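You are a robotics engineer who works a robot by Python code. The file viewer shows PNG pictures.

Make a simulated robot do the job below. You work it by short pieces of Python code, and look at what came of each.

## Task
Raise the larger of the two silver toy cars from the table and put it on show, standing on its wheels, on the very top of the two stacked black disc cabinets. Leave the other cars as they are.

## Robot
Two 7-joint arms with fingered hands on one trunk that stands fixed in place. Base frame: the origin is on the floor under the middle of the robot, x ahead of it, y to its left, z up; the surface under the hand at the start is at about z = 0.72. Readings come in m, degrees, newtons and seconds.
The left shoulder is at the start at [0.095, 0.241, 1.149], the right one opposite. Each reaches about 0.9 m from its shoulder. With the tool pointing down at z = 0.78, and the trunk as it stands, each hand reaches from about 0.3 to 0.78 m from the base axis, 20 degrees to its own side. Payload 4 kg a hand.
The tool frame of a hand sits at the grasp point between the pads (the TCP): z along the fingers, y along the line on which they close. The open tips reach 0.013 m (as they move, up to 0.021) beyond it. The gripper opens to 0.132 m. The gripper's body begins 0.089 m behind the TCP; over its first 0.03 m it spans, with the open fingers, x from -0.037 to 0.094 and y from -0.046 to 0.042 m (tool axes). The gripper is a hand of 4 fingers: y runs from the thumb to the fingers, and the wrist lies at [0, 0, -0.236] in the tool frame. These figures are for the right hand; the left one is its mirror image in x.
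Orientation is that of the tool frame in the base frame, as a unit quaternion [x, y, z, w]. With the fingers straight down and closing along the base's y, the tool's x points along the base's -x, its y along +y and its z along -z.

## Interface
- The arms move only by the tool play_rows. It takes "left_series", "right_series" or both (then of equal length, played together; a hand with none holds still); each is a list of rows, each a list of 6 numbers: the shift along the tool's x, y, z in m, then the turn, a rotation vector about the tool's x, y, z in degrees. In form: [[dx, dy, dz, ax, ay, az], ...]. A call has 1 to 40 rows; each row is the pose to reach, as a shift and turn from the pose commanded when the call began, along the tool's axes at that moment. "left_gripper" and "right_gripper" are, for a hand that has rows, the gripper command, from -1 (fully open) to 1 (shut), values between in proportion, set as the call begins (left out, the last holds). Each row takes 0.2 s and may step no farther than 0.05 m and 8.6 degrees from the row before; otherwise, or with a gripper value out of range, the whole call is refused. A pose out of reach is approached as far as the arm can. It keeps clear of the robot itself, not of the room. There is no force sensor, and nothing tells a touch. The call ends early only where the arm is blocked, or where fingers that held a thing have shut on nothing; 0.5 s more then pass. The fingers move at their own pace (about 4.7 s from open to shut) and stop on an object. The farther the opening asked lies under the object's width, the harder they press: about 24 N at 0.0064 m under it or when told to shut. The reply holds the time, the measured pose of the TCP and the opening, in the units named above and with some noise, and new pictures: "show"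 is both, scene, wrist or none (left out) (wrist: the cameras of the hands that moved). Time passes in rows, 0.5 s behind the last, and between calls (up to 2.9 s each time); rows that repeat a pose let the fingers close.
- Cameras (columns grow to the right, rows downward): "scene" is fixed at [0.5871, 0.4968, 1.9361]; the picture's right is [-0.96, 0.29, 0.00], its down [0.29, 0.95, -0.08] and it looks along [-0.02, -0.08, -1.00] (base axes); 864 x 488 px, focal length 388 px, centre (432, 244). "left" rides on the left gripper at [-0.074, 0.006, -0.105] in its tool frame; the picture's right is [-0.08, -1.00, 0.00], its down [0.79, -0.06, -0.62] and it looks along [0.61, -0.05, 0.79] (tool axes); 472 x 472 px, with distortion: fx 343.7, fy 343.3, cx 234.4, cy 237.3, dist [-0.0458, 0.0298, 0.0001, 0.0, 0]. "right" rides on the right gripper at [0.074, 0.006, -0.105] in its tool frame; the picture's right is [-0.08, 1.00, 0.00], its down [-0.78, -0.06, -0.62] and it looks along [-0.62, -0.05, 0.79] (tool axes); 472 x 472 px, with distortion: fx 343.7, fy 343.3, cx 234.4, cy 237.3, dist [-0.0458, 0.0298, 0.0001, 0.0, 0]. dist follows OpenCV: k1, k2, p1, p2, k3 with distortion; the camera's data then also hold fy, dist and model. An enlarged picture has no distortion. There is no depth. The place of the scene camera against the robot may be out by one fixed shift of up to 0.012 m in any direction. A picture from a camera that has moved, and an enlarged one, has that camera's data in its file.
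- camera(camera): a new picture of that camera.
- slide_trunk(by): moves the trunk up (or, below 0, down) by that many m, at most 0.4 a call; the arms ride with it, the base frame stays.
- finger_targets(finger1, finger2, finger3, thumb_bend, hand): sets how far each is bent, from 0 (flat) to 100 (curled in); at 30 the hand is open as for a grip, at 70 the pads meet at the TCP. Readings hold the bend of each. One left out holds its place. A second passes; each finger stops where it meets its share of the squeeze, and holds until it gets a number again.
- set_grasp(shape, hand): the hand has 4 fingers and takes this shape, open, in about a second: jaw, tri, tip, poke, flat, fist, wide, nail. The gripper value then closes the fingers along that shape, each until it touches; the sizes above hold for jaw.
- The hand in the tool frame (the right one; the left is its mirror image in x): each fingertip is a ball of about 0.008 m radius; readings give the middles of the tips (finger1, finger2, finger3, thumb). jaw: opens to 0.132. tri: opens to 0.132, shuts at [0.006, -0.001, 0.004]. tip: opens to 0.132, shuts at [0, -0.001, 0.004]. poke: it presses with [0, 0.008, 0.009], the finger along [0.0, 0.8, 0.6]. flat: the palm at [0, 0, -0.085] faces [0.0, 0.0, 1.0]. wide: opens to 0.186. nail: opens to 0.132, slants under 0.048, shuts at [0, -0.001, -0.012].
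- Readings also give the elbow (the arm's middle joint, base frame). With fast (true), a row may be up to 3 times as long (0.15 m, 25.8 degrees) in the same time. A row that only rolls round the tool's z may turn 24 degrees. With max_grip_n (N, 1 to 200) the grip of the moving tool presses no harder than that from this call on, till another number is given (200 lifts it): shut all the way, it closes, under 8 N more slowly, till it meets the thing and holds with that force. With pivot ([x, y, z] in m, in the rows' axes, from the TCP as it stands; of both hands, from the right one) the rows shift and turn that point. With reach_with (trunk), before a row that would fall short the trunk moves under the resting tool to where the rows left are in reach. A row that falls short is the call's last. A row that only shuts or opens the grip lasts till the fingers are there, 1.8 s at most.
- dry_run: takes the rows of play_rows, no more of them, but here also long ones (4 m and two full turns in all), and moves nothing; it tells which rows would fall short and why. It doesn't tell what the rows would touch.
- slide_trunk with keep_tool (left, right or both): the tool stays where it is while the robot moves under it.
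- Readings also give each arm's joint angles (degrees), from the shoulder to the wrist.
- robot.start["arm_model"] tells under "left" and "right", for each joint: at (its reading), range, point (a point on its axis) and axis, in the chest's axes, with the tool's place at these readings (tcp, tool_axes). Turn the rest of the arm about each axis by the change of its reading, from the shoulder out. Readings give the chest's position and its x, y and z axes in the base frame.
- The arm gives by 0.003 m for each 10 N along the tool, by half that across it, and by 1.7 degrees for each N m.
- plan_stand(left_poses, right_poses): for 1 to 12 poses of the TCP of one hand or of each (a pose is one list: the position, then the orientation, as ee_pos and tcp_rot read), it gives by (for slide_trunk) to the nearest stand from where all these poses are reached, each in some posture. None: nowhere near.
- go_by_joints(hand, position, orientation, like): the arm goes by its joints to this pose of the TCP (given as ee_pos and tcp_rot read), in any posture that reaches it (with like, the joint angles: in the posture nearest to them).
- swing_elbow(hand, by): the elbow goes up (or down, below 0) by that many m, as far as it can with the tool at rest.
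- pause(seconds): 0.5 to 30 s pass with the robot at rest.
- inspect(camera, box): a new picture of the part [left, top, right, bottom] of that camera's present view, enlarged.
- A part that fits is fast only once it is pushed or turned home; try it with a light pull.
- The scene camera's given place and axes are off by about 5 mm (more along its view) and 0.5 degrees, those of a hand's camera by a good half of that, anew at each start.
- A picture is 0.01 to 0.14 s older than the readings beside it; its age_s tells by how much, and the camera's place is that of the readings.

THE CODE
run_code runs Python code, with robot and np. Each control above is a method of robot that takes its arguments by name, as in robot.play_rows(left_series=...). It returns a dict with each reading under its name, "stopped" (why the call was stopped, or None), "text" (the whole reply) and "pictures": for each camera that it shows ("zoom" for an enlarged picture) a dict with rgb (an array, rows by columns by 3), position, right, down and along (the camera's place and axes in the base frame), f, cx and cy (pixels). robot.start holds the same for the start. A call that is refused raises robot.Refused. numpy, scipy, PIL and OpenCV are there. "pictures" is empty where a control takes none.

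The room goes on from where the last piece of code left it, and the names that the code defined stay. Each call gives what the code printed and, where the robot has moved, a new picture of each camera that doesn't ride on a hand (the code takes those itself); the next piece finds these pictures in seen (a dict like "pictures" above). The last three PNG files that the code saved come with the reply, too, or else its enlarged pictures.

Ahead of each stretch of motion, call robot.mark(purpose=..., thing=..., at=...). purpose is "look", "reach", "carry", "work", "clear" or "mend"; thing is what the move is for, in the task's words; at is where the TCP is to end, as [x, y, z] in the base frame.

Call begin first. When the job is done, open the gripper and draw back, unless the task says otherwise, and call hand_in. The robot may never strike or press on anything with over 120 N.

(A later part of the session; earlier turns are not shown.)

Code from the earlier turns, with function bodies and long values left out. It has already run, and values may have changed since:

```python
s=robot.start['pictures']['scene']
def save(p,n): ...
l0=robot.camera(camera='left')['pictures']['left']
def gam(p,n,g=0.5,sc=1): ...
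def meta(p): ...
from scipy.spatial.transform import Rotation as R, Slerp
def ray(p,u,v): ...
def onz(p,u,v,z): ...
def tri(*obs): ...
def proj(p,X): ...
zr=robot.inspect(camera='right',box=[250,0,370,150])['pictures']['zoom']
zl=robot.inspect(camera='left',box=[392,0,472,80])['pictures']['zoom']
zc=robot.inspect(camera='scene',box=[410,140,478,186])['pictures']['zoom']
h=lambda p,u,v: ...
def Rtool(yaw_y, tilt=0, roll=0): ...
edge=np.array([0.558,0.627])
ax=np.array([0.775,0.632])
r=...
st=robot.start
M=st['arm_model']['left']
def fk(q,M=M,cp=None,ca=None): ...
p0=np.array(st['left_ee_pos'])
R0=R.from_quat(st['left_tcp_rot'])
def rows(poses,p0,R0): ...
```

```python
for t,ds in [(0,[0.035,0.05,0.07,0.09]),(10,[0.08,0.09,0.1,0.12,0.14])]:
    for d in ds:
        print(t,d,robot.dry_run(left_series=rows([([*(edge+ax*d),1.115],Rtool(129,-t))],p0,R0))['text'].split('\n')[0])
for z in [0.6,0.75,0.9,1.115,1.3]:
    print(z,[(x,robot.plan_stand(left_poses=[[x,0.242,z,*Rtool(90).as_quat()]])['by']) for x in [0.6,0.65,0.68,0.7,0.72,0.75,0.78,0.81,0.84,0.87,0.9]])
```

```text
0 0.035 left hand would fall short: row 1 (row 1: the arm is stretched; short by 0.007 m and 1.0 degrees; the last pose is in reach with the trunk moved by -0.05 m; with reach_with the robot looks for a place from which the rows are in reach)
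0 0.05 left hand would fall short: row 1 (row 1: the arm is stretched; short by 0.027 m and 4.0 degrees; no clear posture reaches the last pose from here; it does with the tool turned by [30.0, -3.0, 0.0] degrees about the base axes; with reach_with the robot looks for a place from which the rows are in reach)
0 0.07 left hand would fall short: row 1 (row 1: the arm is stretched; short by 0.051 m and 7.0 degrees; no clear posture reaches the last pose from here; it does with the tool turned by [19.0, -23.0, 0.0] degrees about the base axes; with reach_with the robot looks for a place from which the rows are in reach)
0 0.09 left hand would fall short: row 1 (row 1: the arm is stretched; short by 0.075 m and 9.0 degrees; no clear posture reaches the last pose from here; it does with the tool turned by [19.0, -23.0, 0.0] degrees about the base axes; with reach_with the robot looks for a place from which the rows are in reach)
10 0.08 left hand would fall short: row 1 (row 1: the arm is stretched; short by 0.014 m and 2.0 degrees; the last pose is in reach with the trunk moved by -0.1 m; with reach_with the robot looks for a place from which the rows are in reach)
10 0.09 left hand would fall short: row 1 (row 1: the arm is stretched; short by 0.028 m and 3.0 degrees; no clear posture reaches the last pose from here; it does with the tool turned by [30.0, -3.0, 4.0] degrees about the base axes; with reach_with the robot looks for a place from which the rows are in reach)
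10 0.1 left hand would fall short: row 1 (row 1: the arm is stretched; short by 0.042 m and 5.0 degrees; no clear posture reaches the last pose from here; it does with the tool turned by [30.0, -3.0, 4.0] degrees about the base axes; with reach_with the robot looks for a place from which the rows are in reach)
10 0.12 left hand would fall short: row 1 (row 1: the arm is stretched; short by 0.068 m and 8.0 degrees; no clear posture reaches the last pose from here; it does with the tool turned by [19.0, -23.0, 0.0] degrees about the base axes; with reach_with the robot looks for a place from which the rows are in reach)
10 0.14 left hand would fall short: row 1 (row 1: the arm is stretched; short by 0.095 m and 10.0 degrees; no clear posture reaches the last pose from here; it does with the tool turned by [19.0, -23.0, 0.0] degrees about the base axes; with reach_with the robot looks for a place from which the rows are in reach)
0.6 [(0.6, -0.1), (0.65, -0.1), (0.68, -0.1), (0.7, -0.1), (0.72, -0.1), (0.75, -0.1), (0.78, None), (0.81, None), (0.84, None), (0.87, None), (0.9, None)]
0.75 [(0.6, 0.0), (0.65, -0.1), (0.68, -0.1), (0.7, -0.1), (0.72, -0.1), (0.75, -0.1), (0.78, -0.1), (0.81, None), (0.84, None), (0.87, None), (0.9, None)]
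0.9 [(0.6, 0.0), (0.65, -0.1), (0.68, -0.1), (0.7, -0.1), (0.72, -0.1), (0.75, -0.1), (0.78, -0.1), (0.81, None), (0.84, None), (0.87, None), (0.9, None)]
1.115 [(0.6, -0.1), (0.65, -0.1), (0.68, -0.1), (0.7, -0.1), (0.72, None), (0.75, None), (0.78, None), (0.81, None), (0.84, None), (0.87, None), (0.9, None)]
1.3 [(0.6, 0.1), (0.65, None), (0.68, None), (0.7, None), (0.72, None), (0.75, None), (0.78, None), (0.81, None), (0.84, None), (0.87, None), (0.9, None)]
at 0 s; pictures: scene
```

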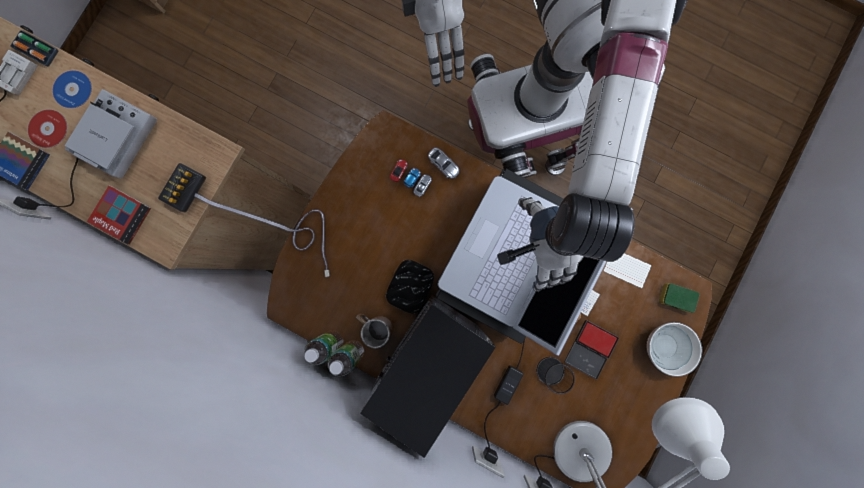

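```python
carc=np.array([0.4535,0.1805]);lon=np.array([-0.459,0.889]);lat=np.array([0.889,0.459])
Rg=Rtool(27.3,-20)
pinch=np.array([*(carc-0.003*lon),0.731])
pg=pinch-Rg.apply([0,-0.001,0.0125])
pre=pg+[0,0,0.05]
def ease(n): 
    t=np.arange(1,n+1)/n;return 0.5-0.5*np.cos(np.pi*t)
def line(pa,Ra,pb,Rb,n):
    sl=Slerp([0,1],R.concatenate([Ra,Rb]))
    return [(np.array(pa)+(np.array(pb)-pa)*e,sl(min(e,1))) for e in ease(n)]
ps=line(p0,R0,pre,Rg,20)
r=robot.dry_run(left_series=rows(ps,p0,R0));print(r);print(pg)
```

```text
{'stopped': None, 'text': 'every row is in reach\nleft fingertips at the last pose, as now bent (base frame): [[0.531, 0.195, 0.796], [0.521, 0.214, 0.788], [0.512, 0.233, 0.78], [0.388, 0.146, 0.789]]', 'every row is in reach': '', 'left fingertips at the last pose, as now bent (base frame)': [[0.531, 0.195, 0.796], [0.521, 0.214, 0.788], [0.512, 0.233, 0.78], [0.388, 0.146, 0.789]], 'pictures': {}}
[0.4538 0.1821 0.7427]
at 0 s; pictures: scene
```

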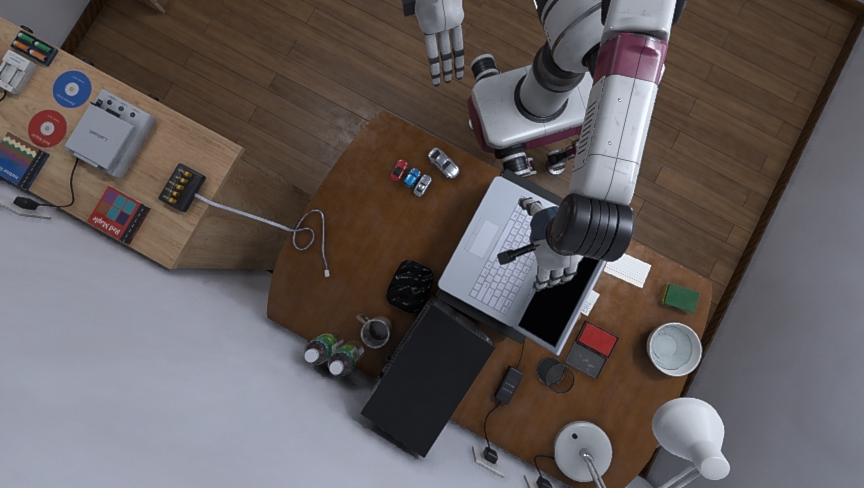

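```python
robot.mark(purpose='reach',thing='the larger silver toy car',at=[float(v) for v in pg])
r=robot.set_grasp(shape='tri',hand='left');print(r['left_fingertips'],r['left_bend'])
cur=[p0.copy(),R0]
def play(ps,**k):
    r=robot.play_rows(left_series=rows(ps,*cur),**k)
    cur[0],cur[1]=np.array(ps[-1][0]),ps[-1][1]
    print(r['text']);print('stopped',r['stopped'],'err',np.array(r['left_ee_pos'])-cur[0],np.degrees((R.from_quat(r['left_tcp_rot'])*cur[1].inv()).as_rotvec()))
    return r
r1=play(line(p0,R0,np.array([0.447,0.235,0.94]),Rg,16),left_gripper=0.03,show='wrist')
l1=r1['pictures']['left'];gam(l1,'l1.png',0.8,2)
```

```text
[[-0.0234, 0.0742, 0.0052], [0.0003, 0.0742, 0.0046], [0.0228, 0.1002, -0.0099], [-0.0009, -0.0763, 0.0033]] [30.0, 30.0, 4.0, 28.0]
time_s: 2.9
left_ee_pos: [0.4179, 0.3783, 1.0994]
left_tcp_rot: [0.248, 0.965, -0.043, 0.069]
left_width: 0.0636
left_shape: tri
left_bend: [51.0, 51.0, 4.0, 50.0]
left_fingertips: [[-0.0223, 0.0386, 0.0051], [0.0005, 0.0389, 0.0044], [0.0229, 0.0994, -0.0096], [-0.0004, -0.0421, 0.0039]]
left_joint angles: [169.6, -17.0, -47.9, 119.5, 39.9, -65.0, -2.6]
left_elbow: [0.2311, 0.1612, 1.4569]
left hand out of reach, approached as far as the arm can: row 8 (row 8: the arm would meet the robot's body; short by 0.015 m and 3.0 degrees)
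right_ee_pos: [0.4548, 0.0764, 1.2113]
right_tcp_rot: [-0.002, 1.0, 0.001, -0.001]
right_width: 0.1318
right_shape: jaw
right_bend: [30.0, 30.0, 30.0, 30.0]
right_fingertips: [[0.0232, 0.0742, 0.0051], [0.0003, 0.0734, 0.005], [-0.0235, 0.0733, 0.0052], [0.0004, -0.0751, 0.0035]]
right_joint angles: [161.7, -5.4, 57.5, 73.8, -20.7, -86.1, -33.5]
right_elbow: [0.2683, -0.1837, 1.4377]
left joints allow a turn about the tool's z of: [170.0, 0.0]
trunk travel left (down, up): [-0.164, 0.187]
chest position: [0.0749, 0.001, 1.1533]
chest axes: [[0.9849, 0.0, -0.1731], [0.0, 1.0, 0.0001], [0.1731, -0.0001, 0.9849]]
stopped None err [-0.0291  0.1433  0.1594] [ 6.1071  9.864  33.2726]
at 3 s; pictures: scene, l1.png
```

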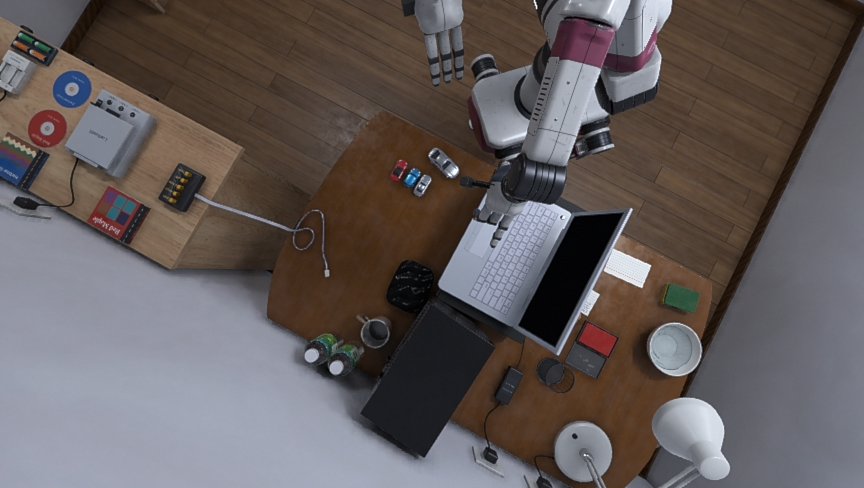

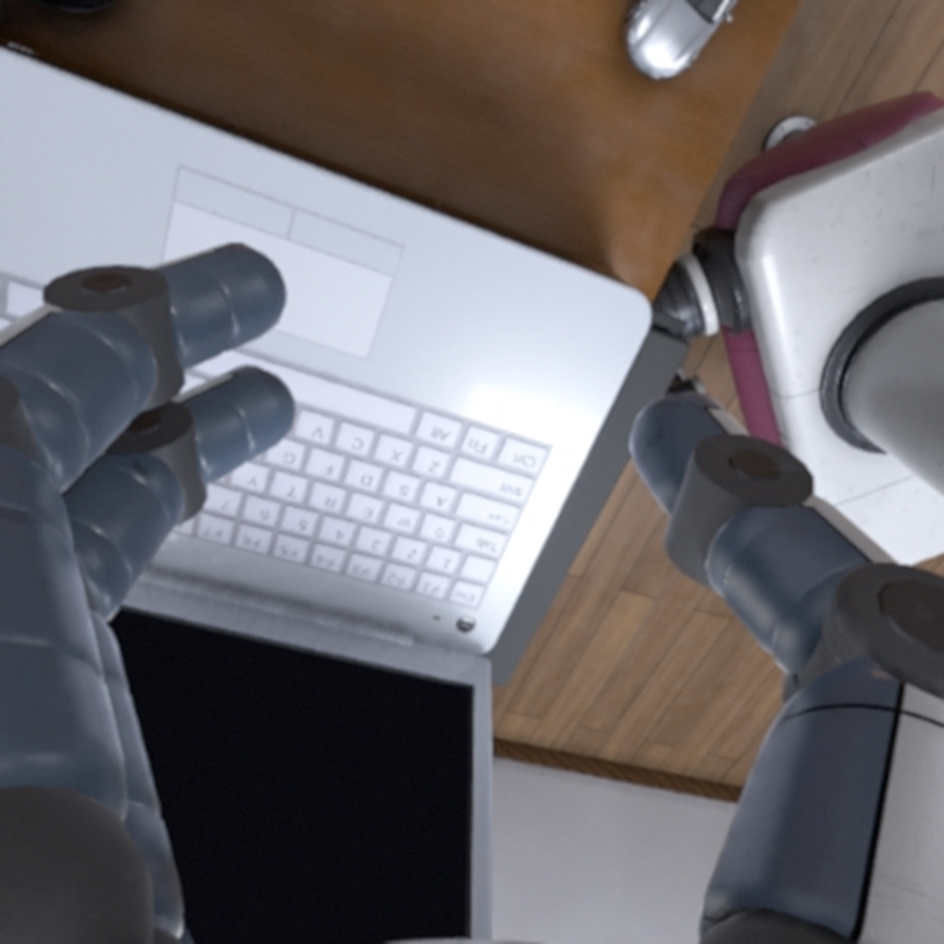

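```python
from scipy.optimize import least_squares
s1=seen['scene']
print('screen top',tri((l0,226,350),(s1,632,209)),'hinge',tri((l0,255,206),(l1,490/2,657/2)),'corner',tri((l0,776/2,212/2),(l1,648/2,300/2)),'pad',tri((l0,585/2,134/2),(l1,367/2,358/2)))
def swivel(P):
    S,E,W=P[1],P[3],P[5];u=(W-S)/np.linalg.norm(W-S);up=np.array([0,0,1.])-u*u[2];up/=np.linalg.norm(up);lf=np.cross(up,u)
    return np.degrees(np.arctan2((E-S)@lf,(E-S)@up))
lo,hi=np.array(M['range']).T
def ik(p,Rr,sw,q0):
    def f(q):
        t,Rm,P=fk(q);return np.r_[(t-p)*10,(R.from_matrix(Rm)*Rr.inv()).as_rotvec(),np.radians(swivel(P)-sw)*0.3]
    o=least_squares(f,np.clip(q0,lo+.1,hi-.1),bounds=(lo,hi));return o.x,o.cost
q1=np.array(r1['left_joint angles']);print('swivel now',swivel(fk(q1)[2]),'start',swivel(fk(M['at'])[2]),fk(q1)[0])
Rg=Rtool(27.3,-17)
pinch=np.array([*(carc+0.014*lon),0.731]);pg=pinch-Rg.apply([0,-0.0015,0.0045]);pre=pg+[0,0,0.06]
for sw in [0,15,30,45,60]:
    q,c=ik(pre,Rg,sw,[100,20,-90,110,0,-20,0]);print(sw,q.round(1),round(c,6),fk(q)[2][3],fk(q)[2][5])
    q,c=ik(pre,Rg,sw,q1);print('  ',q.round(1),round(c,6),fk(q)[2][3])
cur=[np.array(r1['left_ee_pos']),R.from_quat(r1['left_tcp_rot'])]
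print(robot.dry_run(left_series=rows(line(*cur,pre,Rg,14),*cur))['text'])
```

```text
screen top (array([0.1395, 0.4893, 1.1206]), [0.0011, 0.0011]) hinge (array([0.1974, 0.4551, 0.9166]), [0.0009, 0.0009]) corner (array([0.351 , 0.3024, 0.8973]), [0.0012, 0.0012]) pad (array([0.3868, 0.4329, 0.9077]), [0.0001, 0.0001])
swivel now -30.084079016043102 start -27.19422775417506 [0.4177 0.3802 1.0988]
0 [138.1   1.9  -1.5 127.6 113.2 -16.8 -88.3] 0.0 [0.3827 0.2548 1.3379] [0.4161 0.2563 1.0213]
   [138.1   1.9  -1.5 127.6 113.2 -16.8 -88.3] 0.0 [0.3827 0.2548 1.3379]
15 [ 137.6   14.9    6.1  127.6  158.9   -6.1 -140.4] 0.0 [0.3759 0.3275 1.3289] [0.4161 0.2563 1.0213]
   [ 137.6   14.9    6.1  127.6  158.9   -6.1 -140.4] 0.0 [0.3759 0.3275 1.3289]
30 [135.1  27.6  14.6 127.5  61.1  12.7 -49. ] 0.0 [0.3626 0.3948 1.3028] [0.4161 0.2562 1.0213]
   [135.1  27.6  14.6 127.5  61.1  12.7 -49. ] 0.0 [0.3626 0.3948 1.3028]
45 [129.8  39.8  25.1 127.5  71.6  25.5 -66.1] 0.0 [0.3435 0.4524 1.2613] [0.4161 0.2563 1.0213]
   [129.8  39.8  25.1 127.5  71.6  25.5 -66.1] 0.0 [0.3435 0.4524 1.2613]
60 [119.9  50.8  39.8 127.5  72.7  38.7 -74.1] 0.0 [0.32   0.4962 1.2071] [0.4161 0.2563 1.0213]
   [119.9  50.8  39.8 127.5  72.7  38.7 -74.1] 0.0 [0.32   0.4962 1.2071]
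every row is in reach
left fingertips at the last pose, as now bent (base frame): [[0.496, 0.191, 0.797], [0.486, 0.211, 0.79], [0.527, 0.262, 0.797], [0.414, 0.174, 0.791]]
at 3 s; pictures: scene
```

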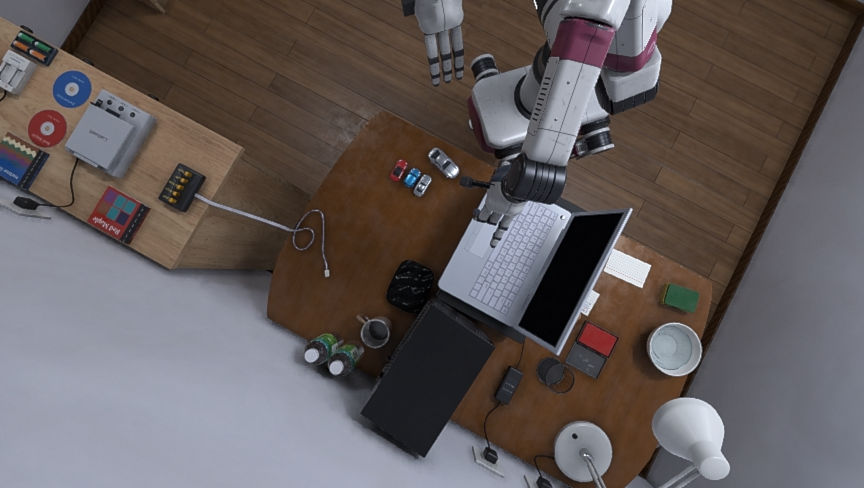

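```python
nrm=np.array([0.714,-0.70]);lc=np.array([0.351,0.296])
for sw in [0,40]:
    qp,c=ik(pre,Rg,sw,q1)
    print(sw,qp.round(1))
    for e in np.linspace(0,1,11):
        t,Rm,P=fk(q1+(qp-q1)*e)
        f3=t+Rm@[0.023,0.1,-0.01];th=t+Rm@[0,-0.06,-0.02]
        print(round(e,1),t,'edge dist',round((t[:2]-lc)@nrm,3),round((f3[:2]-lc)@nrm,3),round((th[:2]-lc)@nrm,3),'wrist',P[5],round((P[5][:2]-lc)@nrm,3),'elbow',P[3])
    print('grasp',ik(pg,Rg,sw,qp))
```

```text
0 [138.1   1.9  -1.5 127.6 113.2 -16.8 -88.3]
0.0 [0.4177 0.3802 1.0988] edge dist -0.011 -0.062 0.001 wrist [0.3912 0.4078 1.332 ] -0.05 elbow [0.2297 0.1636 1.4568]
0.1 [0.4478 0.3607 1.0649] edge dist 0.024 -0.015 0.028 wrist [0.4107 0.3991 1.2951] -0.03 elbow [0.2488 0.173  1.45  ]
0.2 [0.4722 0.3403 1.0313] edge dist 0.056 0.026 0.053 wrist [0.4257 0.3883 1.2581] -0.011 elbow [0.2672 0.1824 1.4418]
0.3 [0.4907 0.3198 0.9983] edge dist 0.083 0.061 0.074 wrist [0.4364 0.3758 1.2215] 0.005 elbow [0.2849 0.1917 1.4323]
0.4 [0.5032 0.3    0.9659] edge dist 0.106 0.09 0.093 wrist [0.443  0.3616 1.186 ] 0.02 elbow [0.3019 0.2009 1.4217]
0.5 [0.5096 0.281  0.9341] edge dist 0.124 0.113 0.107 wrist [0.4457 0.3461 1.1521] 0.033 elbow [0.3179 0.21   1.4099]
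0.6 [0.5099 0.2629 0.903 ] edge dist 0.137 0.13 0.118 wrist [0.445  0.3294 1.1204] 0.044 elbow [0.333  0.219  1.3971]
0.7 [0.5038 0.2457 0.873 ] edge dist 0.144 0.141 0.124 wrist [0.4412 0.3118 1.0912] 0.053 elbow [0.3471 0.228  1.3834]
0.8 [0.4913 0.2289 0.8446] edge dist 0.147 0.147 0.125 wrist [0.4348 0.2936 1.0648] 0.062 elbow [0.3601 0.237  1.3689]
0.9 [0.4726 0.2121 0.8183] edge dist 0.146 0.149 0.122 wrist [0.4263 0.275  1.0414] 0.068 elbow [0.3719 0.2459 1.3537]
1.0 [0.4478 0.1948 0.7953] edge dist 0.14 0.148 0.116 wrist [0.4161 0.2563 1.0213] 0.074 elbow [0.3827 0.2548 1.3379]
grasp (array([ 127.1378,    2.1893,   -1.1128,  122.0953,  127.6319,  -19.5643,
       -103.4845]), np.float64(6.83436503129095e-20))
40 [131.9  35.9  21.3 127.5  70.   21.1 -62.2]
0.0 [0.4177 0.3802 1.0988] edge dist -0.011 -0.062 0.001 wrist [0.3912 0.4078 1.332 ] -0.05 elbow [0.2297 0.1636 1.4568]
0.1 [0.4408 0.3704 1.0452] edge dist 0.012 -0.027 0.018 wrist [0.4153 0.4049 1.2776] -0.03 elbow [0.2541 0.1922 1.451 ]
0.2 [0.4571 0.3541 0.994 ] edge dist 0.035 0.006 0.034 wrist [0.4313 0.3961 1.2251] -0.013 elbow [0.2768 0.2209 1.4413]
0.3 [0.4674 0.3331 0.9471] edge dist 0.057 0.036 0.05 wrist [0.4402 0.3823 1.1767] 0.003 elbow [0.2974 0.2494 1.4281]
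0.4 [0.4725 0.3091 0.9059] edge dist 0.078 0.064 0.066 wrist [0.4434 0.3648 1.1337] 0.018 elbow [0.3153 0.2777 1.4118]
0.5 [0.4735 0.2838 0.8713] edge dist 0.096 0.088 0.08 wrist [0.4421 0.3449 1.0975] 0.031 elbow [0.3302 0.3055 1.3928]
0.6 [0.4715 0.2592 0.8436] edge dist 0.112 0.109 0.093 wrist [0.438  0.3239 1.0685] 0.043 elbow [0.3418 0.3329 1.3717]
0.7 [0.4672 0.2367 0.8227] edge dist 0.124 0.125 0.104 wrist [0.4323 0.3034 1.0468] 0.053 elbow [0.3498 0.3596 1.349 ]
0.8 [0.4616 0.2178 0.8082] edge dist 0.134 0.137 0.111 wrist [0.4263 0.2845 1.0322] 0.062 elbow [0.3539 0.3855 1.3252]
0.9 [0.455  0.2036 0.7993] edge dist 0.139 0.145 0.115 wrist [0.4207 0.2684 1.024 ] 0.069 elbow [0.3542 0.4105 1.3009]
1.0 [0.4478 0.1948 0.7953] edge dist 0.14 0.148 0.116 wrist [0.4161 0.2563 1.0213] 0.074 elbow [0.3504 0.4346 1.2767]
grasp (array([120.439 ,  35.1339,  23.2605, 122.0933,  54.154 ,  20.783 ,
       -50.6921]), np.float64(4.5444122830107354e-26))
at 3 s; pictures: none, as the robot has not moved
```

```python
from scipy.interpolate import CubicSpline
Rp=Rtool(129.3,-17)
def bez(Ps,Ra,Rb,n,r0=0.0,r1=1.0):
    Ps=np.array(Ps,float);from math import comb
    m=len(Ps)-1;u=np.linspace(0,1,400)
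    C=sum(comb(m,i)*(u**i*(1-u)**(m-i))[:,None]*Ps[i] for i in range(m+1))
    L=np.r_[0,np.cumsum(np.linalg.norm(np.diff(C,axis=0),axis=1))];L/=L[-1]
    sl=Slerp([0,1],R.concatenate([Ra,Rb]));out=[]
    for e in ease(n):
        out.append((np.array([np.interp(e,L,C[:,k]) for k in range(3)]),sl(np.clip((e-r0)/(r1-r0),0,1))))
    return out
over=np.array([*(edge+ax*0.055),1.17])
cp=bez([pg,pg+[0,0,0.15],[0.46,0.33,1.2],[0.5,0.55,1.19],over],Rg,Rp,24,0.05,1)
for sw in [0,40]:
    q=ik(pre,Rg,sw,q1)[0];print(sw)
    for p,rr in cp[1::2]:
        q,c=ik(p,rr,sw,q);P=fk(q)[2];print(p,q.round(0),round(c,6),P[3],P[5])
```

```text
0
[0.4478 0.1951 0.7481] [ 129.    2.   -1.  123.  125.  -19. -101.] 0.0 [0.4076 0.2562 1.2923] [0.4162 0.2566 0.9741]
[0.4482 0.1993 0.7854] [136.   2.  -2. 127. 118. -17. -92.] 0.0 [0.3883 0.2583 1.3286] [0.4146 0.2597 1.0114]
[0.4497 0.2129 0.8434] [147.   3.  -3. 132. 106. -15. -72.] 0.0 [0.3479 0.2628 1.3821] [0.4075 0.2677 1.0694]
[0.4532 0.2402 0.9161] [162.   4.  -7. 135.  68. -14. -25.] 0.0 [0.2827 0.269  1.4371] [0.4013 0.2858 1.1421]
[0.4598 0.2838 0.9951] [170.  -9. -22. 131.  56. -35.  -2.] 0.00403 [0.237  0.2007 1.4607] [0.4049 0.323  1.2196]
[0.471  0.3445 1.07  ] [170. -16. -38. 123.  51. -52.  11.] 0.011152 [0.2308 0.1629 1.4561] [0.4106 0.3707 1.2954]
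[0.4884 0.4192 1.1291] [170. -11. -45. 110.  40. -58.  30.] 0.008969 [0.2308 0.1983 1.4632] [0.4249 0.4265 1.3557]
[0.5126 0.4988 1.1642] [170.   1. -44.  94.  25. -59.  51.] 0.003401 [0.2318 0.2678 1.4648] [0.45   0.4876 1.3912]
[0.5417 0.5698 1.1763] [170.  15. -35.  79.   5. -60.  74.] 0.0 [0.23   0.3484 1.4483] [0.4783 0.5421 1.4023]
[0.5705 0.6219 1.1754] [161.  21. -34.  62.   2. -66.  82.] 0.0 [0.2661 0.3834 1.4131] [0.512  0.5852 1.4015]
[0.5924 0.6521 1.1716] [154.  26. -31.  48.   1. -71.  88.] 0.0 [0.293  0.4073 1.3779] [0.5375 0.6101 1.3977]
[0.6006 0.6618 1.17  ] [150.  28. -29.  42.   0. -74.  90.] 0.0 [0.3036 0.416  1.3613] [0.5471 0.618  1.396 ]
40
[0.4478 0.1951 0.7481] [123.  35.  23. 123.  57.  21. -53.] 0.0 [0.3689 0.4316 1.2358] [0.4162 0.2566 0.9741]
[0.4482 0.1993 0.7854] [130.  36.  21. 127.  66.  21. -58.] 0.0 [0.3525 0.4371 1.2683] [0.4146 0.2597 1.0114]
[0.4497 0.2129 0.8434] [143.  38.  18. 132.  77.  23. -58.] 0.0 [0.3163 0.446  1.3168] [0.4076 0.2677 1.0694]
[0.4532 0.2402 0.9161] [160.  39.  12. 135.  98.  27. -67.] 0.0 [0.2548 0.4545 1.3688] [0.4012 0.2858 1.1421]
[0.4598 0.2838 0.9951] [170.  53.  20. 131. 108.  52. -66.] 0.005688 [0.1949 0.5083 1.3444] [0.4091 0.3067 1.2228]
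[0.471  0.3445 1.07  ] [170.  65.  36. 122. 109.  79. -60.] 0.022026 [0.1718 0.5464 1.2921] [0.4204 0.3478 1.2994]
[0.4884 0.4192 1.1291] [170.  67.  42. 108. 108.  92. -58.] 0.032279 [0.1665 0.5516 1.2835] [0.4403 0.408  1.3592]
[0.5126 0.4988 1.1642] [170.  63.  38.  90. 108.  96. -62.] 0.031991 [0.1747 0.5406 1.3025] [0.4726 0.4778 1.3953]
[0.5417 0.5698 1.1763] [170.  34.  -7.  67. 150.  77. -85.] 0.012606 [0.2184 0.4387 1.4043] [0.5147 0.555  1.4101]
[0.5705 0.6219 1.1754] [168.  40.  -2.  62. 140.  72. -76.] 0.0 [0.2181 0.4644 1.3824] [0.5119 0.5852 1.4015]
[0.5924 0.6521 1.1716] [158.  41.   4.  48. 140.  77. -76.] 0.0 [0.2566 0.4667 1.3548] [0.5375 0.6101 1.3977]
[0.6006 0.6618 1.17  ] [154.  41.   6.  42. 139.  79. -76.] 0.0 [0.2729 0.4658 1.3419] [0.5471 0.618  1.396 ]
at 3 s; pictures: none, as the robot has not moved
```

```python
over=np.array([*(edge+ax*0.055),1.16])
cp=bez([pg,pg+[0,0,0.16],[0.56,0.27,1.0],[0.62,0.38,1.25],[0.59,0.56,1.18],over],Rg,Rp,24,0.05,1)
for sw in [0,30,40]:
    q=ik(pre,Rg,sw,q1)[0];print(sw)
    for p,rr in cp[1::2]:
        q,c=ik(p,rr,sw,q);P=fk(q)[2];print(p,q.round(0),round(c,6),P[3],P[5])
```

```text
0
[0.4481 0.195  0.7482] [ 129.    2.   -1.  123.  125.  -19. -101.] 0.0 [0.4076 0.2561 1.2924] [0.4164 0.2565 0.9742]
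[0.4521 0.1979 0.7855] [136.   2.  -2. 126. 117. -17. -90.] 0.0 [0.3885 0.2568 1.3284] [0.4185 0.2583 1.0115]
[0.4661 0.2091 0.8426] [147.   3.  -3. 129.  98. -14. -63.] 0.0 [0.3514 0.2591 1.3785] [0.4239 0.2638 1.0687]
[0.4915 0.2332 0.9124] [158.   3.  -5. 127.  55. -15. -10.] 0.0 [0.301  0.2641 1.4246] [0.4395 0.2788 1.1385]
[0.5231 0.272  0.9883] [167.   4.  -9. 121.  26. -24.  30.] 0.0 [0.2551 0.2696 1.4534] [0.4623 0.3048 1.2144]
[0.5543 0.3261 1.0633] [170.   1. -17. 109.  21. -39.  45.] 0.000468 [0.2385 0.2582 1.4624] [0.4914 0.3448 1.2896]
[0.5791 0.3955 1.127 ] [170.   4. -22.  95.  12. -50.  61.] 0.000261 [0.2371 0.2803 1.4611] [0.5129 0.3972 1.3535]
[0.5931 0.4758 1.1665] [168.  11. -25.  81.   5. -58.  74.] 0.0 [0.2463 0.3194 1.4493] [0.5256 0.4609 1.3925]
[0.5975 0.5528 1.1767] [163.  16. -29.  68.   3. -63.  80.] 0.0 [0.2671 0.3535 1.4264] [0.5342 0.5252 1.4028]
[0.5983 0.6123 1.1703] [157.  22. -30.  57.   1. -67.  85.] 0.0 [0.2849 0.385  1.3989] [0.5397 0.5756 1.3964]
[0.5996 0.6492 1.1626] [153.  26. -30.  48.   0. -70.  88.] 0.0 [0.2976 0.4071 1.3739] [0.5447 0.6072 1.3887]
[0.6006 0.6618 1.16  ] [151.  28. -30.  44.   0. -72.  90.] 0.0 [0.3028 0.4154 1.3626] [0.5471 0.618  1.386 ]
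30
[0.4481 0.195  0.7482] [126.  27.  16. 123.  43.  14. -33.] 0.0 [0.3839 0.3927 1.26  ] [0.4164 0.2564 0.9742]
[0.4521 0.1979 0.7855] [133.  28.  15. 126.  57.  13. -44.] 0.0 [0.367  0.3958 1.2939] [0.4185 0.2583 1.0115]
[0.4661 0.2091 0.8426] [144.  28.  13. 129.  82.  14. -59.] 0.0 [0.3331 0.4    1.3417] [0.4239 0.2638 1.0687]
[0.4915 0.2332 0.9124] [157.  29.  11. 127. 116.  19. -80.] 0.0 [0.285 0.404 1.387] [0.4395 0.2788 1.1385]
[0.5231 0.272  0.9883] [167.  29.   8. 121. 137.  29. -89.] 0.0 [0.2385 0.4044 1.4176] [0.4623 0.3048 1.2144]
[0.5543 0.3261 1.0633] [170.  35.  13. 107. 135.  50. -80.] 0.002669 [0.2189 0.4344 1.4073] [0.4998 0.3397 1.2912]
[0.5791 0.3955 1.127 ] [170.  35.  12.  91. 139.  64. -79.] 0.005223 [0.219  0.4346 1.4072] [0.5307 0.3942 1.3568]
[0.5931 0.4758 1.1665] [170.  29.  -2.  78. 152.  66. -85.] 0.001188 [0.2253 0.4071 1.4226] [0.5375 0.4629 1.3952]
[0.5975 0.5528 1.1767] [168.  32.  -5.  68. 151.  67. -82.] 0.0 [0.2318 0.4256 1.4072] [0.5341 0.5252 1.4028]
[0.5983 0.6123 1.1703] [162.  35.  -6.  57. 150.  71. -80.] 0.0 [0.2512 0.4418 1.3829] [0.5397 0.5756 1.3963]
[0.5996 0.6492 1.1626] [157.  37.  -5.  48. 149.  74. -79.] 0.0 [0.2681 0.4523 1.3606] [0.5447 0.6072 1.3887]
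[0.6006 0.6618 1.16  ] [154.  38.  -3.  44. 149.  75. -79.] 0.0 [0.2757 0.4556 1.3506] [0.5471 0.618  1.386 ]
40
[0.4481 0.195  0.7482] [123.  35.  23. 123.  57.  21. -53.] 0.0 [0.369  0.4314 1.2358] [0.4164 0.2564 0.9742]
[0.4521 0.1979 0.7855] [130.  36.  21. 126.  67.  21. -59.] 0.0 [0.354  0.4351 1.2682] [0.4185 0.2583 1.0115]
[0.4661 0.2091 0.8426] [141.  37.  20. 129.  82.  23. -63.] 0.0 [0.3237 0.4399 1.3141] [0.4239 0.2638 1.0687]
[0.4915 0.2332 0.9124] [154.  37.  17. 127. 105.  27. -72.] 0.0 [0.2798 0.4438 1.3588] [0.4395 0.2788 1.1385]
[0.5231 0.272  0.9883] [165.  37.  14. 121. 123.  36. -78.] 0.0 [0.2365 0.4433 1.3908] [0.4623 0.3048 1.2144]
[0.5543 0.3261 1.0633] [170.  40.  16. 109. 129.  52. -76.] 0.000601 [0.2136 0.4545 1.3937] [0.4925 0.3414 1.2902]
[0.5791 0.3955 1.127 ] [170.  41.  18.  93. 131.  66. -73.] 0.002268 [0.2117 0.4602 1.3896] [0.5212 0.3941 1.3552]
[0.5931 0.4758 1.1665] [170.  37.   9.  79. 138.  70. -76.] 0.000796 [0.217  0.4442 1.4007] [0.5347 0.4616 1.3946]
[0.5975 0.5528 1.1767] [168.  37.   3.  68. 141.  71. -76.] 0.0 [0.2254 0.4485 1.3928] [0.5341 0.5252 1.4028]
[0.5983 0.6123 1.1703] [162.  40.   3.  57. 140.  74. -75.] 0.0 [0.2443 0.46   1.3709] [0.5397 0.5756 1.3963]
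[0.5996 0.6492 1.1626] [157.  41.   5.  48. 139.  76. -75.] 0.0 [0.2616 0.4668 1.3507] [0.5447 0.6072 1.3887]
[0.6006 0.6618 1.16  ] [154.  42.   6.  44. 139.  77. -75.] 0.0 [0.2697 0.4685 1.3417] [0.5471 0.618  1.386 ]
at 3 s; pictures: none, as the robot has not moved
```

```python
qp,c=ik(pre,Rg,4,q1);print(qp)
robot.mark(purpose='reach',thing='the larger silver toy car',at=[float(v) for v in pg])
r2=robot.go_by_joints(hand='left',position=[float(v) for v in pre],orientation=[float(v) for v in Rg.as_quat()],like=[float(v) for v in qp])
print(r2['text']);cur=[pre.copy(),Rg]
print(np.array(r2['left_ee_pos'])-pre,np.degrees((R.from_quat(r2['left_tcp_rot'])*Rg.inv()).as_rotvec()))
l2=robot.camera(camera='left')['pictures']['left'];gam(l2,'l2.png',0.8,3);meta(l2)
```

```text
[138.1163   5.395    0.5006 127.5507 117.5126 -13.4148 -94.3418]
time_s: 5.2
left_ee_pos: [0.4473, 0.1954, 0.796]
left_tcp_rot: [0.513, 0.845, -0.076, 0.127]
left_width: 0.064
left_shape: tri
left_bend: [51.0, 51.0, 5.0, 51.0]
left_fingertips: [[-0.0236, 0.0403, 0.0048], [0.0001, 0.0398, 0.0044], [0.0234, 0.0984, -0.0079], [-0.0004, -0.0421, 0.0039]]
left_joint angles: [138.2, 5.8, 0.4, 127.9, 118.8, -13.5, -95.9]
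left_elbow: [0.3836, 0.2752, 1.3362]
right_ee_pos: [0.4547, 0.0766, 1.2119]
right_tcp_rot: [-0.002, 1.0, 0.001, -0.001]
right_width: 0.1318
right_shape: jaw
right_bend: [30.0, 30.0, 30.0, 30.0]
right_fingertips: [[0.0232, 0.0742, 0.0051], [0.0003, 0.0734, 0.005], [-0.0235, 0.0733, 0.0052], [0.0004, -0.0751, 0.0035]]
right_joint angles: [161.7, -5.4, 57.5, 73.8, -20.7, -86.1, -33.5]
right_elbow: [0.2683, -0.1837, 1.4377]
trunk travel left (down, up): [-0.164, 0.187]
chest position: [0.0748, 0.0011, 1.1537]
chest axes: [[0.985, 0.0, -0.1723], [0.0, 1.0, 0.0], [0.1723, 0.0, 0.985]]
[-0.0005  0.0006  0.0007] [ 0.0226 -0.1086  0.192 ]
{'position': array([0.4717, 0.1612, 0.9183]), 'right': array([-0.8512, -0.5244,  0.0206]), 'down': array([-0.4836,  0.7989,  0.3577]), 'along': array([-0.2041,  0.2945, -0.9336]), 'f': 343.7, 'cx': 234.4, 'cy': 237.3, 'fy': 343.3, 'dist': array([-0.0458,  0.0298,  0.0001,  0.    ,  0.    ]), 'model': 'radial', 'age_s': 0.043} (472, 472, 3)
at 5 s; pictures: scene, l2.png
```

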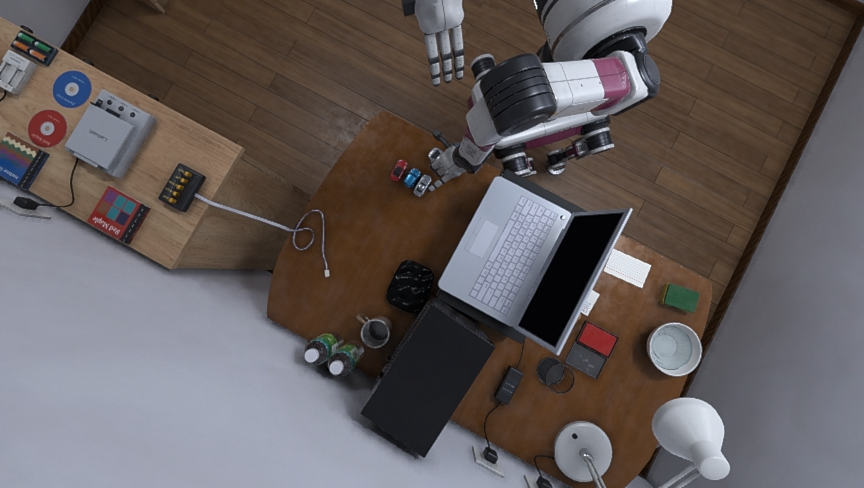

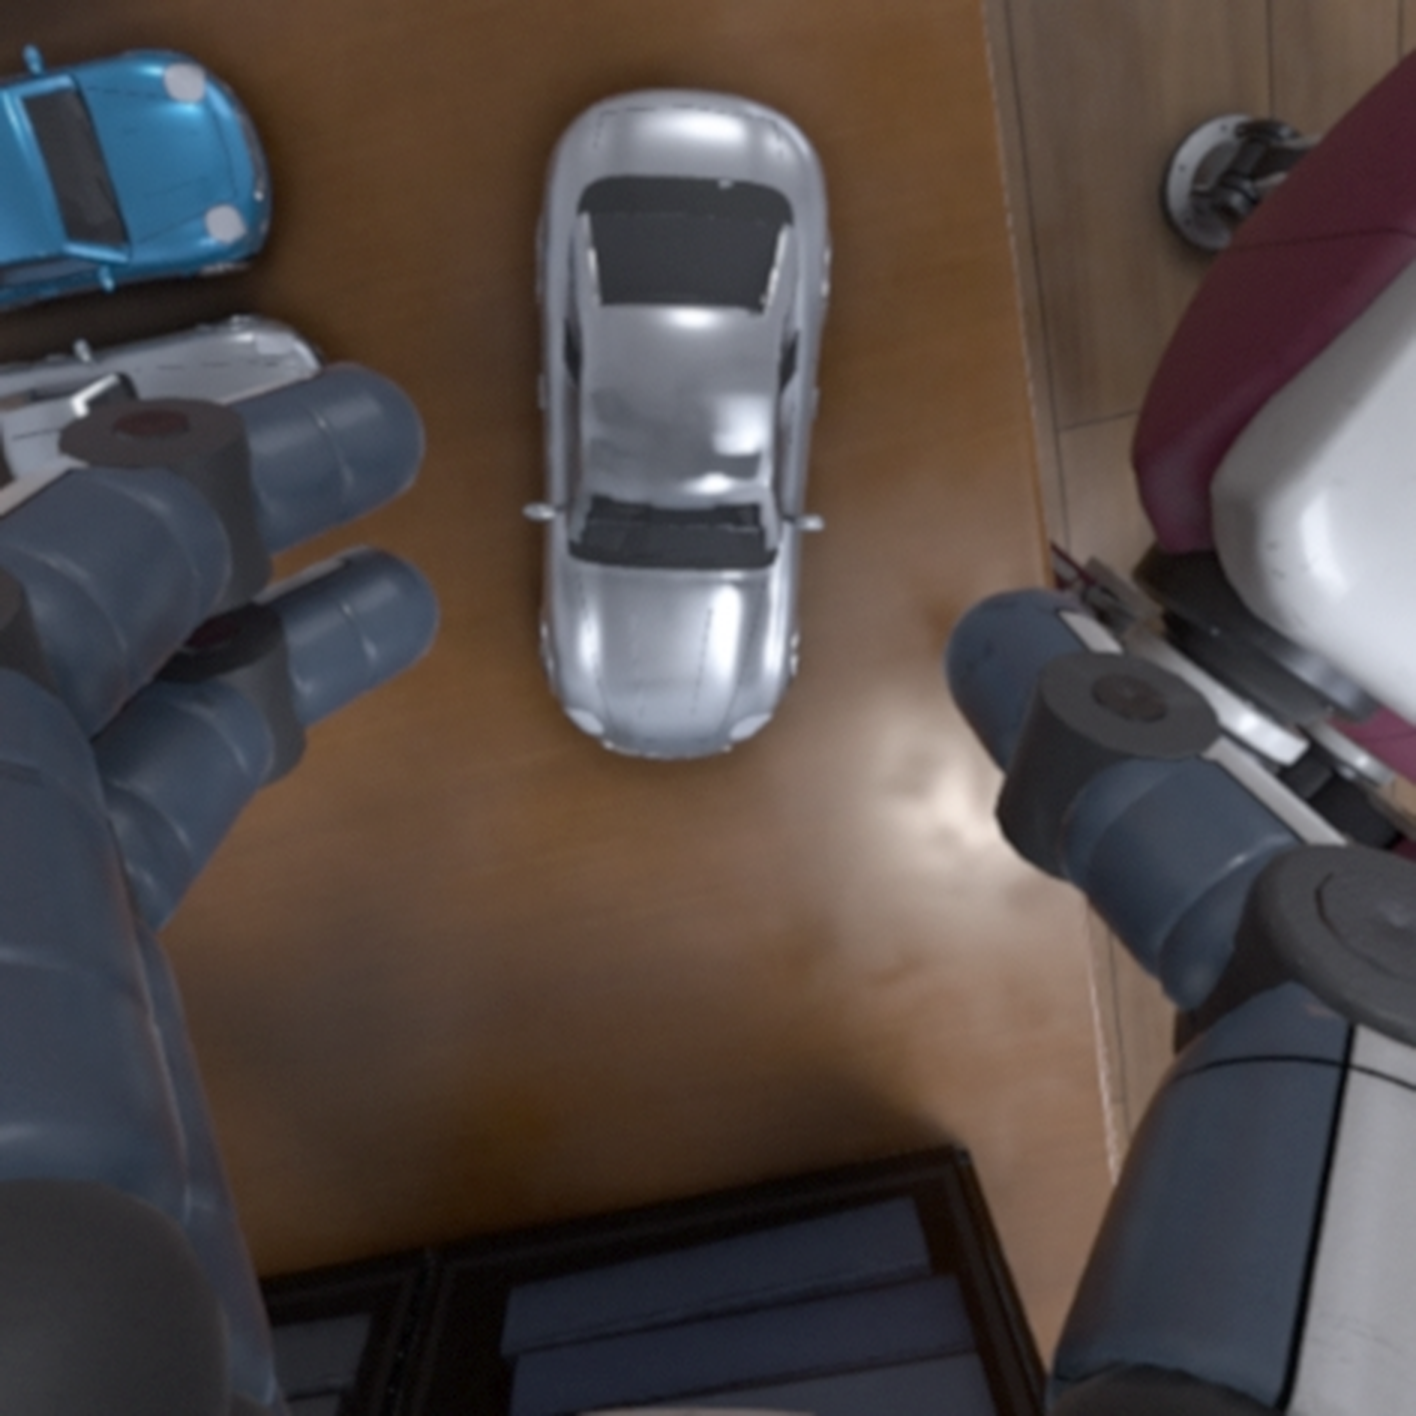

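```python
z5=robot.inspect(camera='left',box=[80,0,350,270])['pictures']['zoom'];gam(z5,'z5.png',0.8,3);meta(z5)
t3=lambda u,v:(l2,(u+.5)/3-.5,(v+.5)/3-.5)
print('mirrorL',tri(t3(812,522),h(zl,690,288)),tri(t3(812,522),h(l1,729,18)),tri(t3(812,522),h(zl,690,288),h(zr,429,78)))
print('mirrorR',tri(t3(538,511),h(zr,513,264)))
print('lampR',tri(t3(587,721),h(zl,303,113)),'lampL',tri(t3(750,727),h(zl,330,374)))
print('blue lamps',tri(t3(184,81),h(zr,380,603)),tri(t3(225,223),h(zr,442,546)))
# table edge height from two planes
def plane(p,a,b):
    o,d1=ray(p,*a);_,d2=ray(p,*b);n=np.cross(d1,d2);n/=np.linalg.norm(n);return n,n@o
n,c=plane(zl,(205/2,943/2),(943/2,410/2))
for uv in [(985,20),(1020,330),(1046,540),(1108,1120)]:
    o,d=ray(*t3(*uv));print('edge',o+d*(c-n@o)/(n@d))
def cl(X): return np.array([(X[:2]-carc)@lon,(X[:2]-carc)@lat,X[2]])
for nme,uv,z in [('rear',(688,91),.734),('front',(668,759),.728),('mL',(812,522),.74),('mR',(538,511),.74),('hL',(818,400),.737),('hR',(540,390),.737),('wrL',(831,270),.73),('wrR',(535,260),.73),('wfL',(799,655),.73),('wfR',(541,648),.73),('blue',(272,190),.728),('small',(325,365),.727)]: print(nme,cl(onz(*t3(*uv),z)))
for uv in [(480,490),(560,404),(595,425),(708,570),(650,495),(640,658)]: print('small',cl(onz(zr,uv[0]/2,uv[1]/2,0.73)))
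Rm=R.from_quat(r2['left_tcp_rot'])
for t in r2['left_fingertips']:
    X=np.array(r2['left_ee_pos'])+Rm.apply(t);print(cl(X),proj(l2,X)*3)
```

```text
{'position': array([0.4717, 0.1612, 0.9183]), 'right': array([-0.8512, -0.5244,  0.0206]), 'down': array([-0.4836,  0.7989,  0.3577]), 'along': array([-0.2041,  0.2945, -0.9336]), 'f': 590.2, 'cx': 269.9, 'cy': 415.2, 'age_s': 0.043} (472, 472, 3)
mirrorL (array([0.4342, 0.1773, 0.74  ]), [0.0011, 0.0011]) (array([0.4342, 0.1775, 0.7378]), [0.0007, 0.0007]) (array([0.4329, 0.177 , 0.7381]), [0.0021, 0.001, 0.0021])
mirrorR (array([0.4781, 0.2108, 0.6872]), [0.0014, 0.0014])
lampR (array([0.4486, 0.2321, 0.7346]), [0.0013, 0.0013]) lampL (array([0.4211, 0.2169, 0.7343]), [0.0013, 0.0013])
blue lamps (array([0.5375, 0.1672, 0.7713]), [0.0025, 0.0025]) (array([0.5173, 0.1764, 0.7986]), [0.0017, 0.0017])
edge [0.4537 0.0955 0.7244]
edge [0.4204 0.1312 0.7279]
edge [0.3933 0.1583 0.7279]
edge [0.2978 0.2574 0.7331]
rear [-0.0597  0.0086  0.734 ]
front [0.0574 0.0044 0.728 ]
mL [ 0.0057 -0.0175  0.74  ]
mR [0.0071 0.0299 0.74  ]
hL [-0.0146 -0.0166  0.737 ]
hR [-0.0128  0.0304  0.737 ]
wrL [-0.0356 -0.0174  0.73  ]
wrR [-0.0334  0.0326  0.73  ]
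wfL [ 0.0331 -0.0193  0.73  ]
wfR [0.0351 0.03   0.73  ]
blue [-0.0412  0.0767  0.728 ]
small [-0.0137  0.0695  0.727 ]
small [-0.0176  0.068   0.73  ]
small [0.0078 0.0599 0.73  ]
small [0.0135 0.0691 0.73  ]
small [0.0258 0.1177 0.73  ]
small [0.0194 0.0922 0.73  ]
small [0.0022 0.1298 0.73  ]
[-0.0078  0.0417  0.7984] [368.8644 461.7158]
[0.015  0.0412 0.7918] [394.2854 636.5107]
[0.0411 0.0997 0.7969] [-57.4899 809.3892]
[ 0.0144 -0.0408  0.7923] [1027.3783  674.9355]
at 5 s; pictures: z5.png
```

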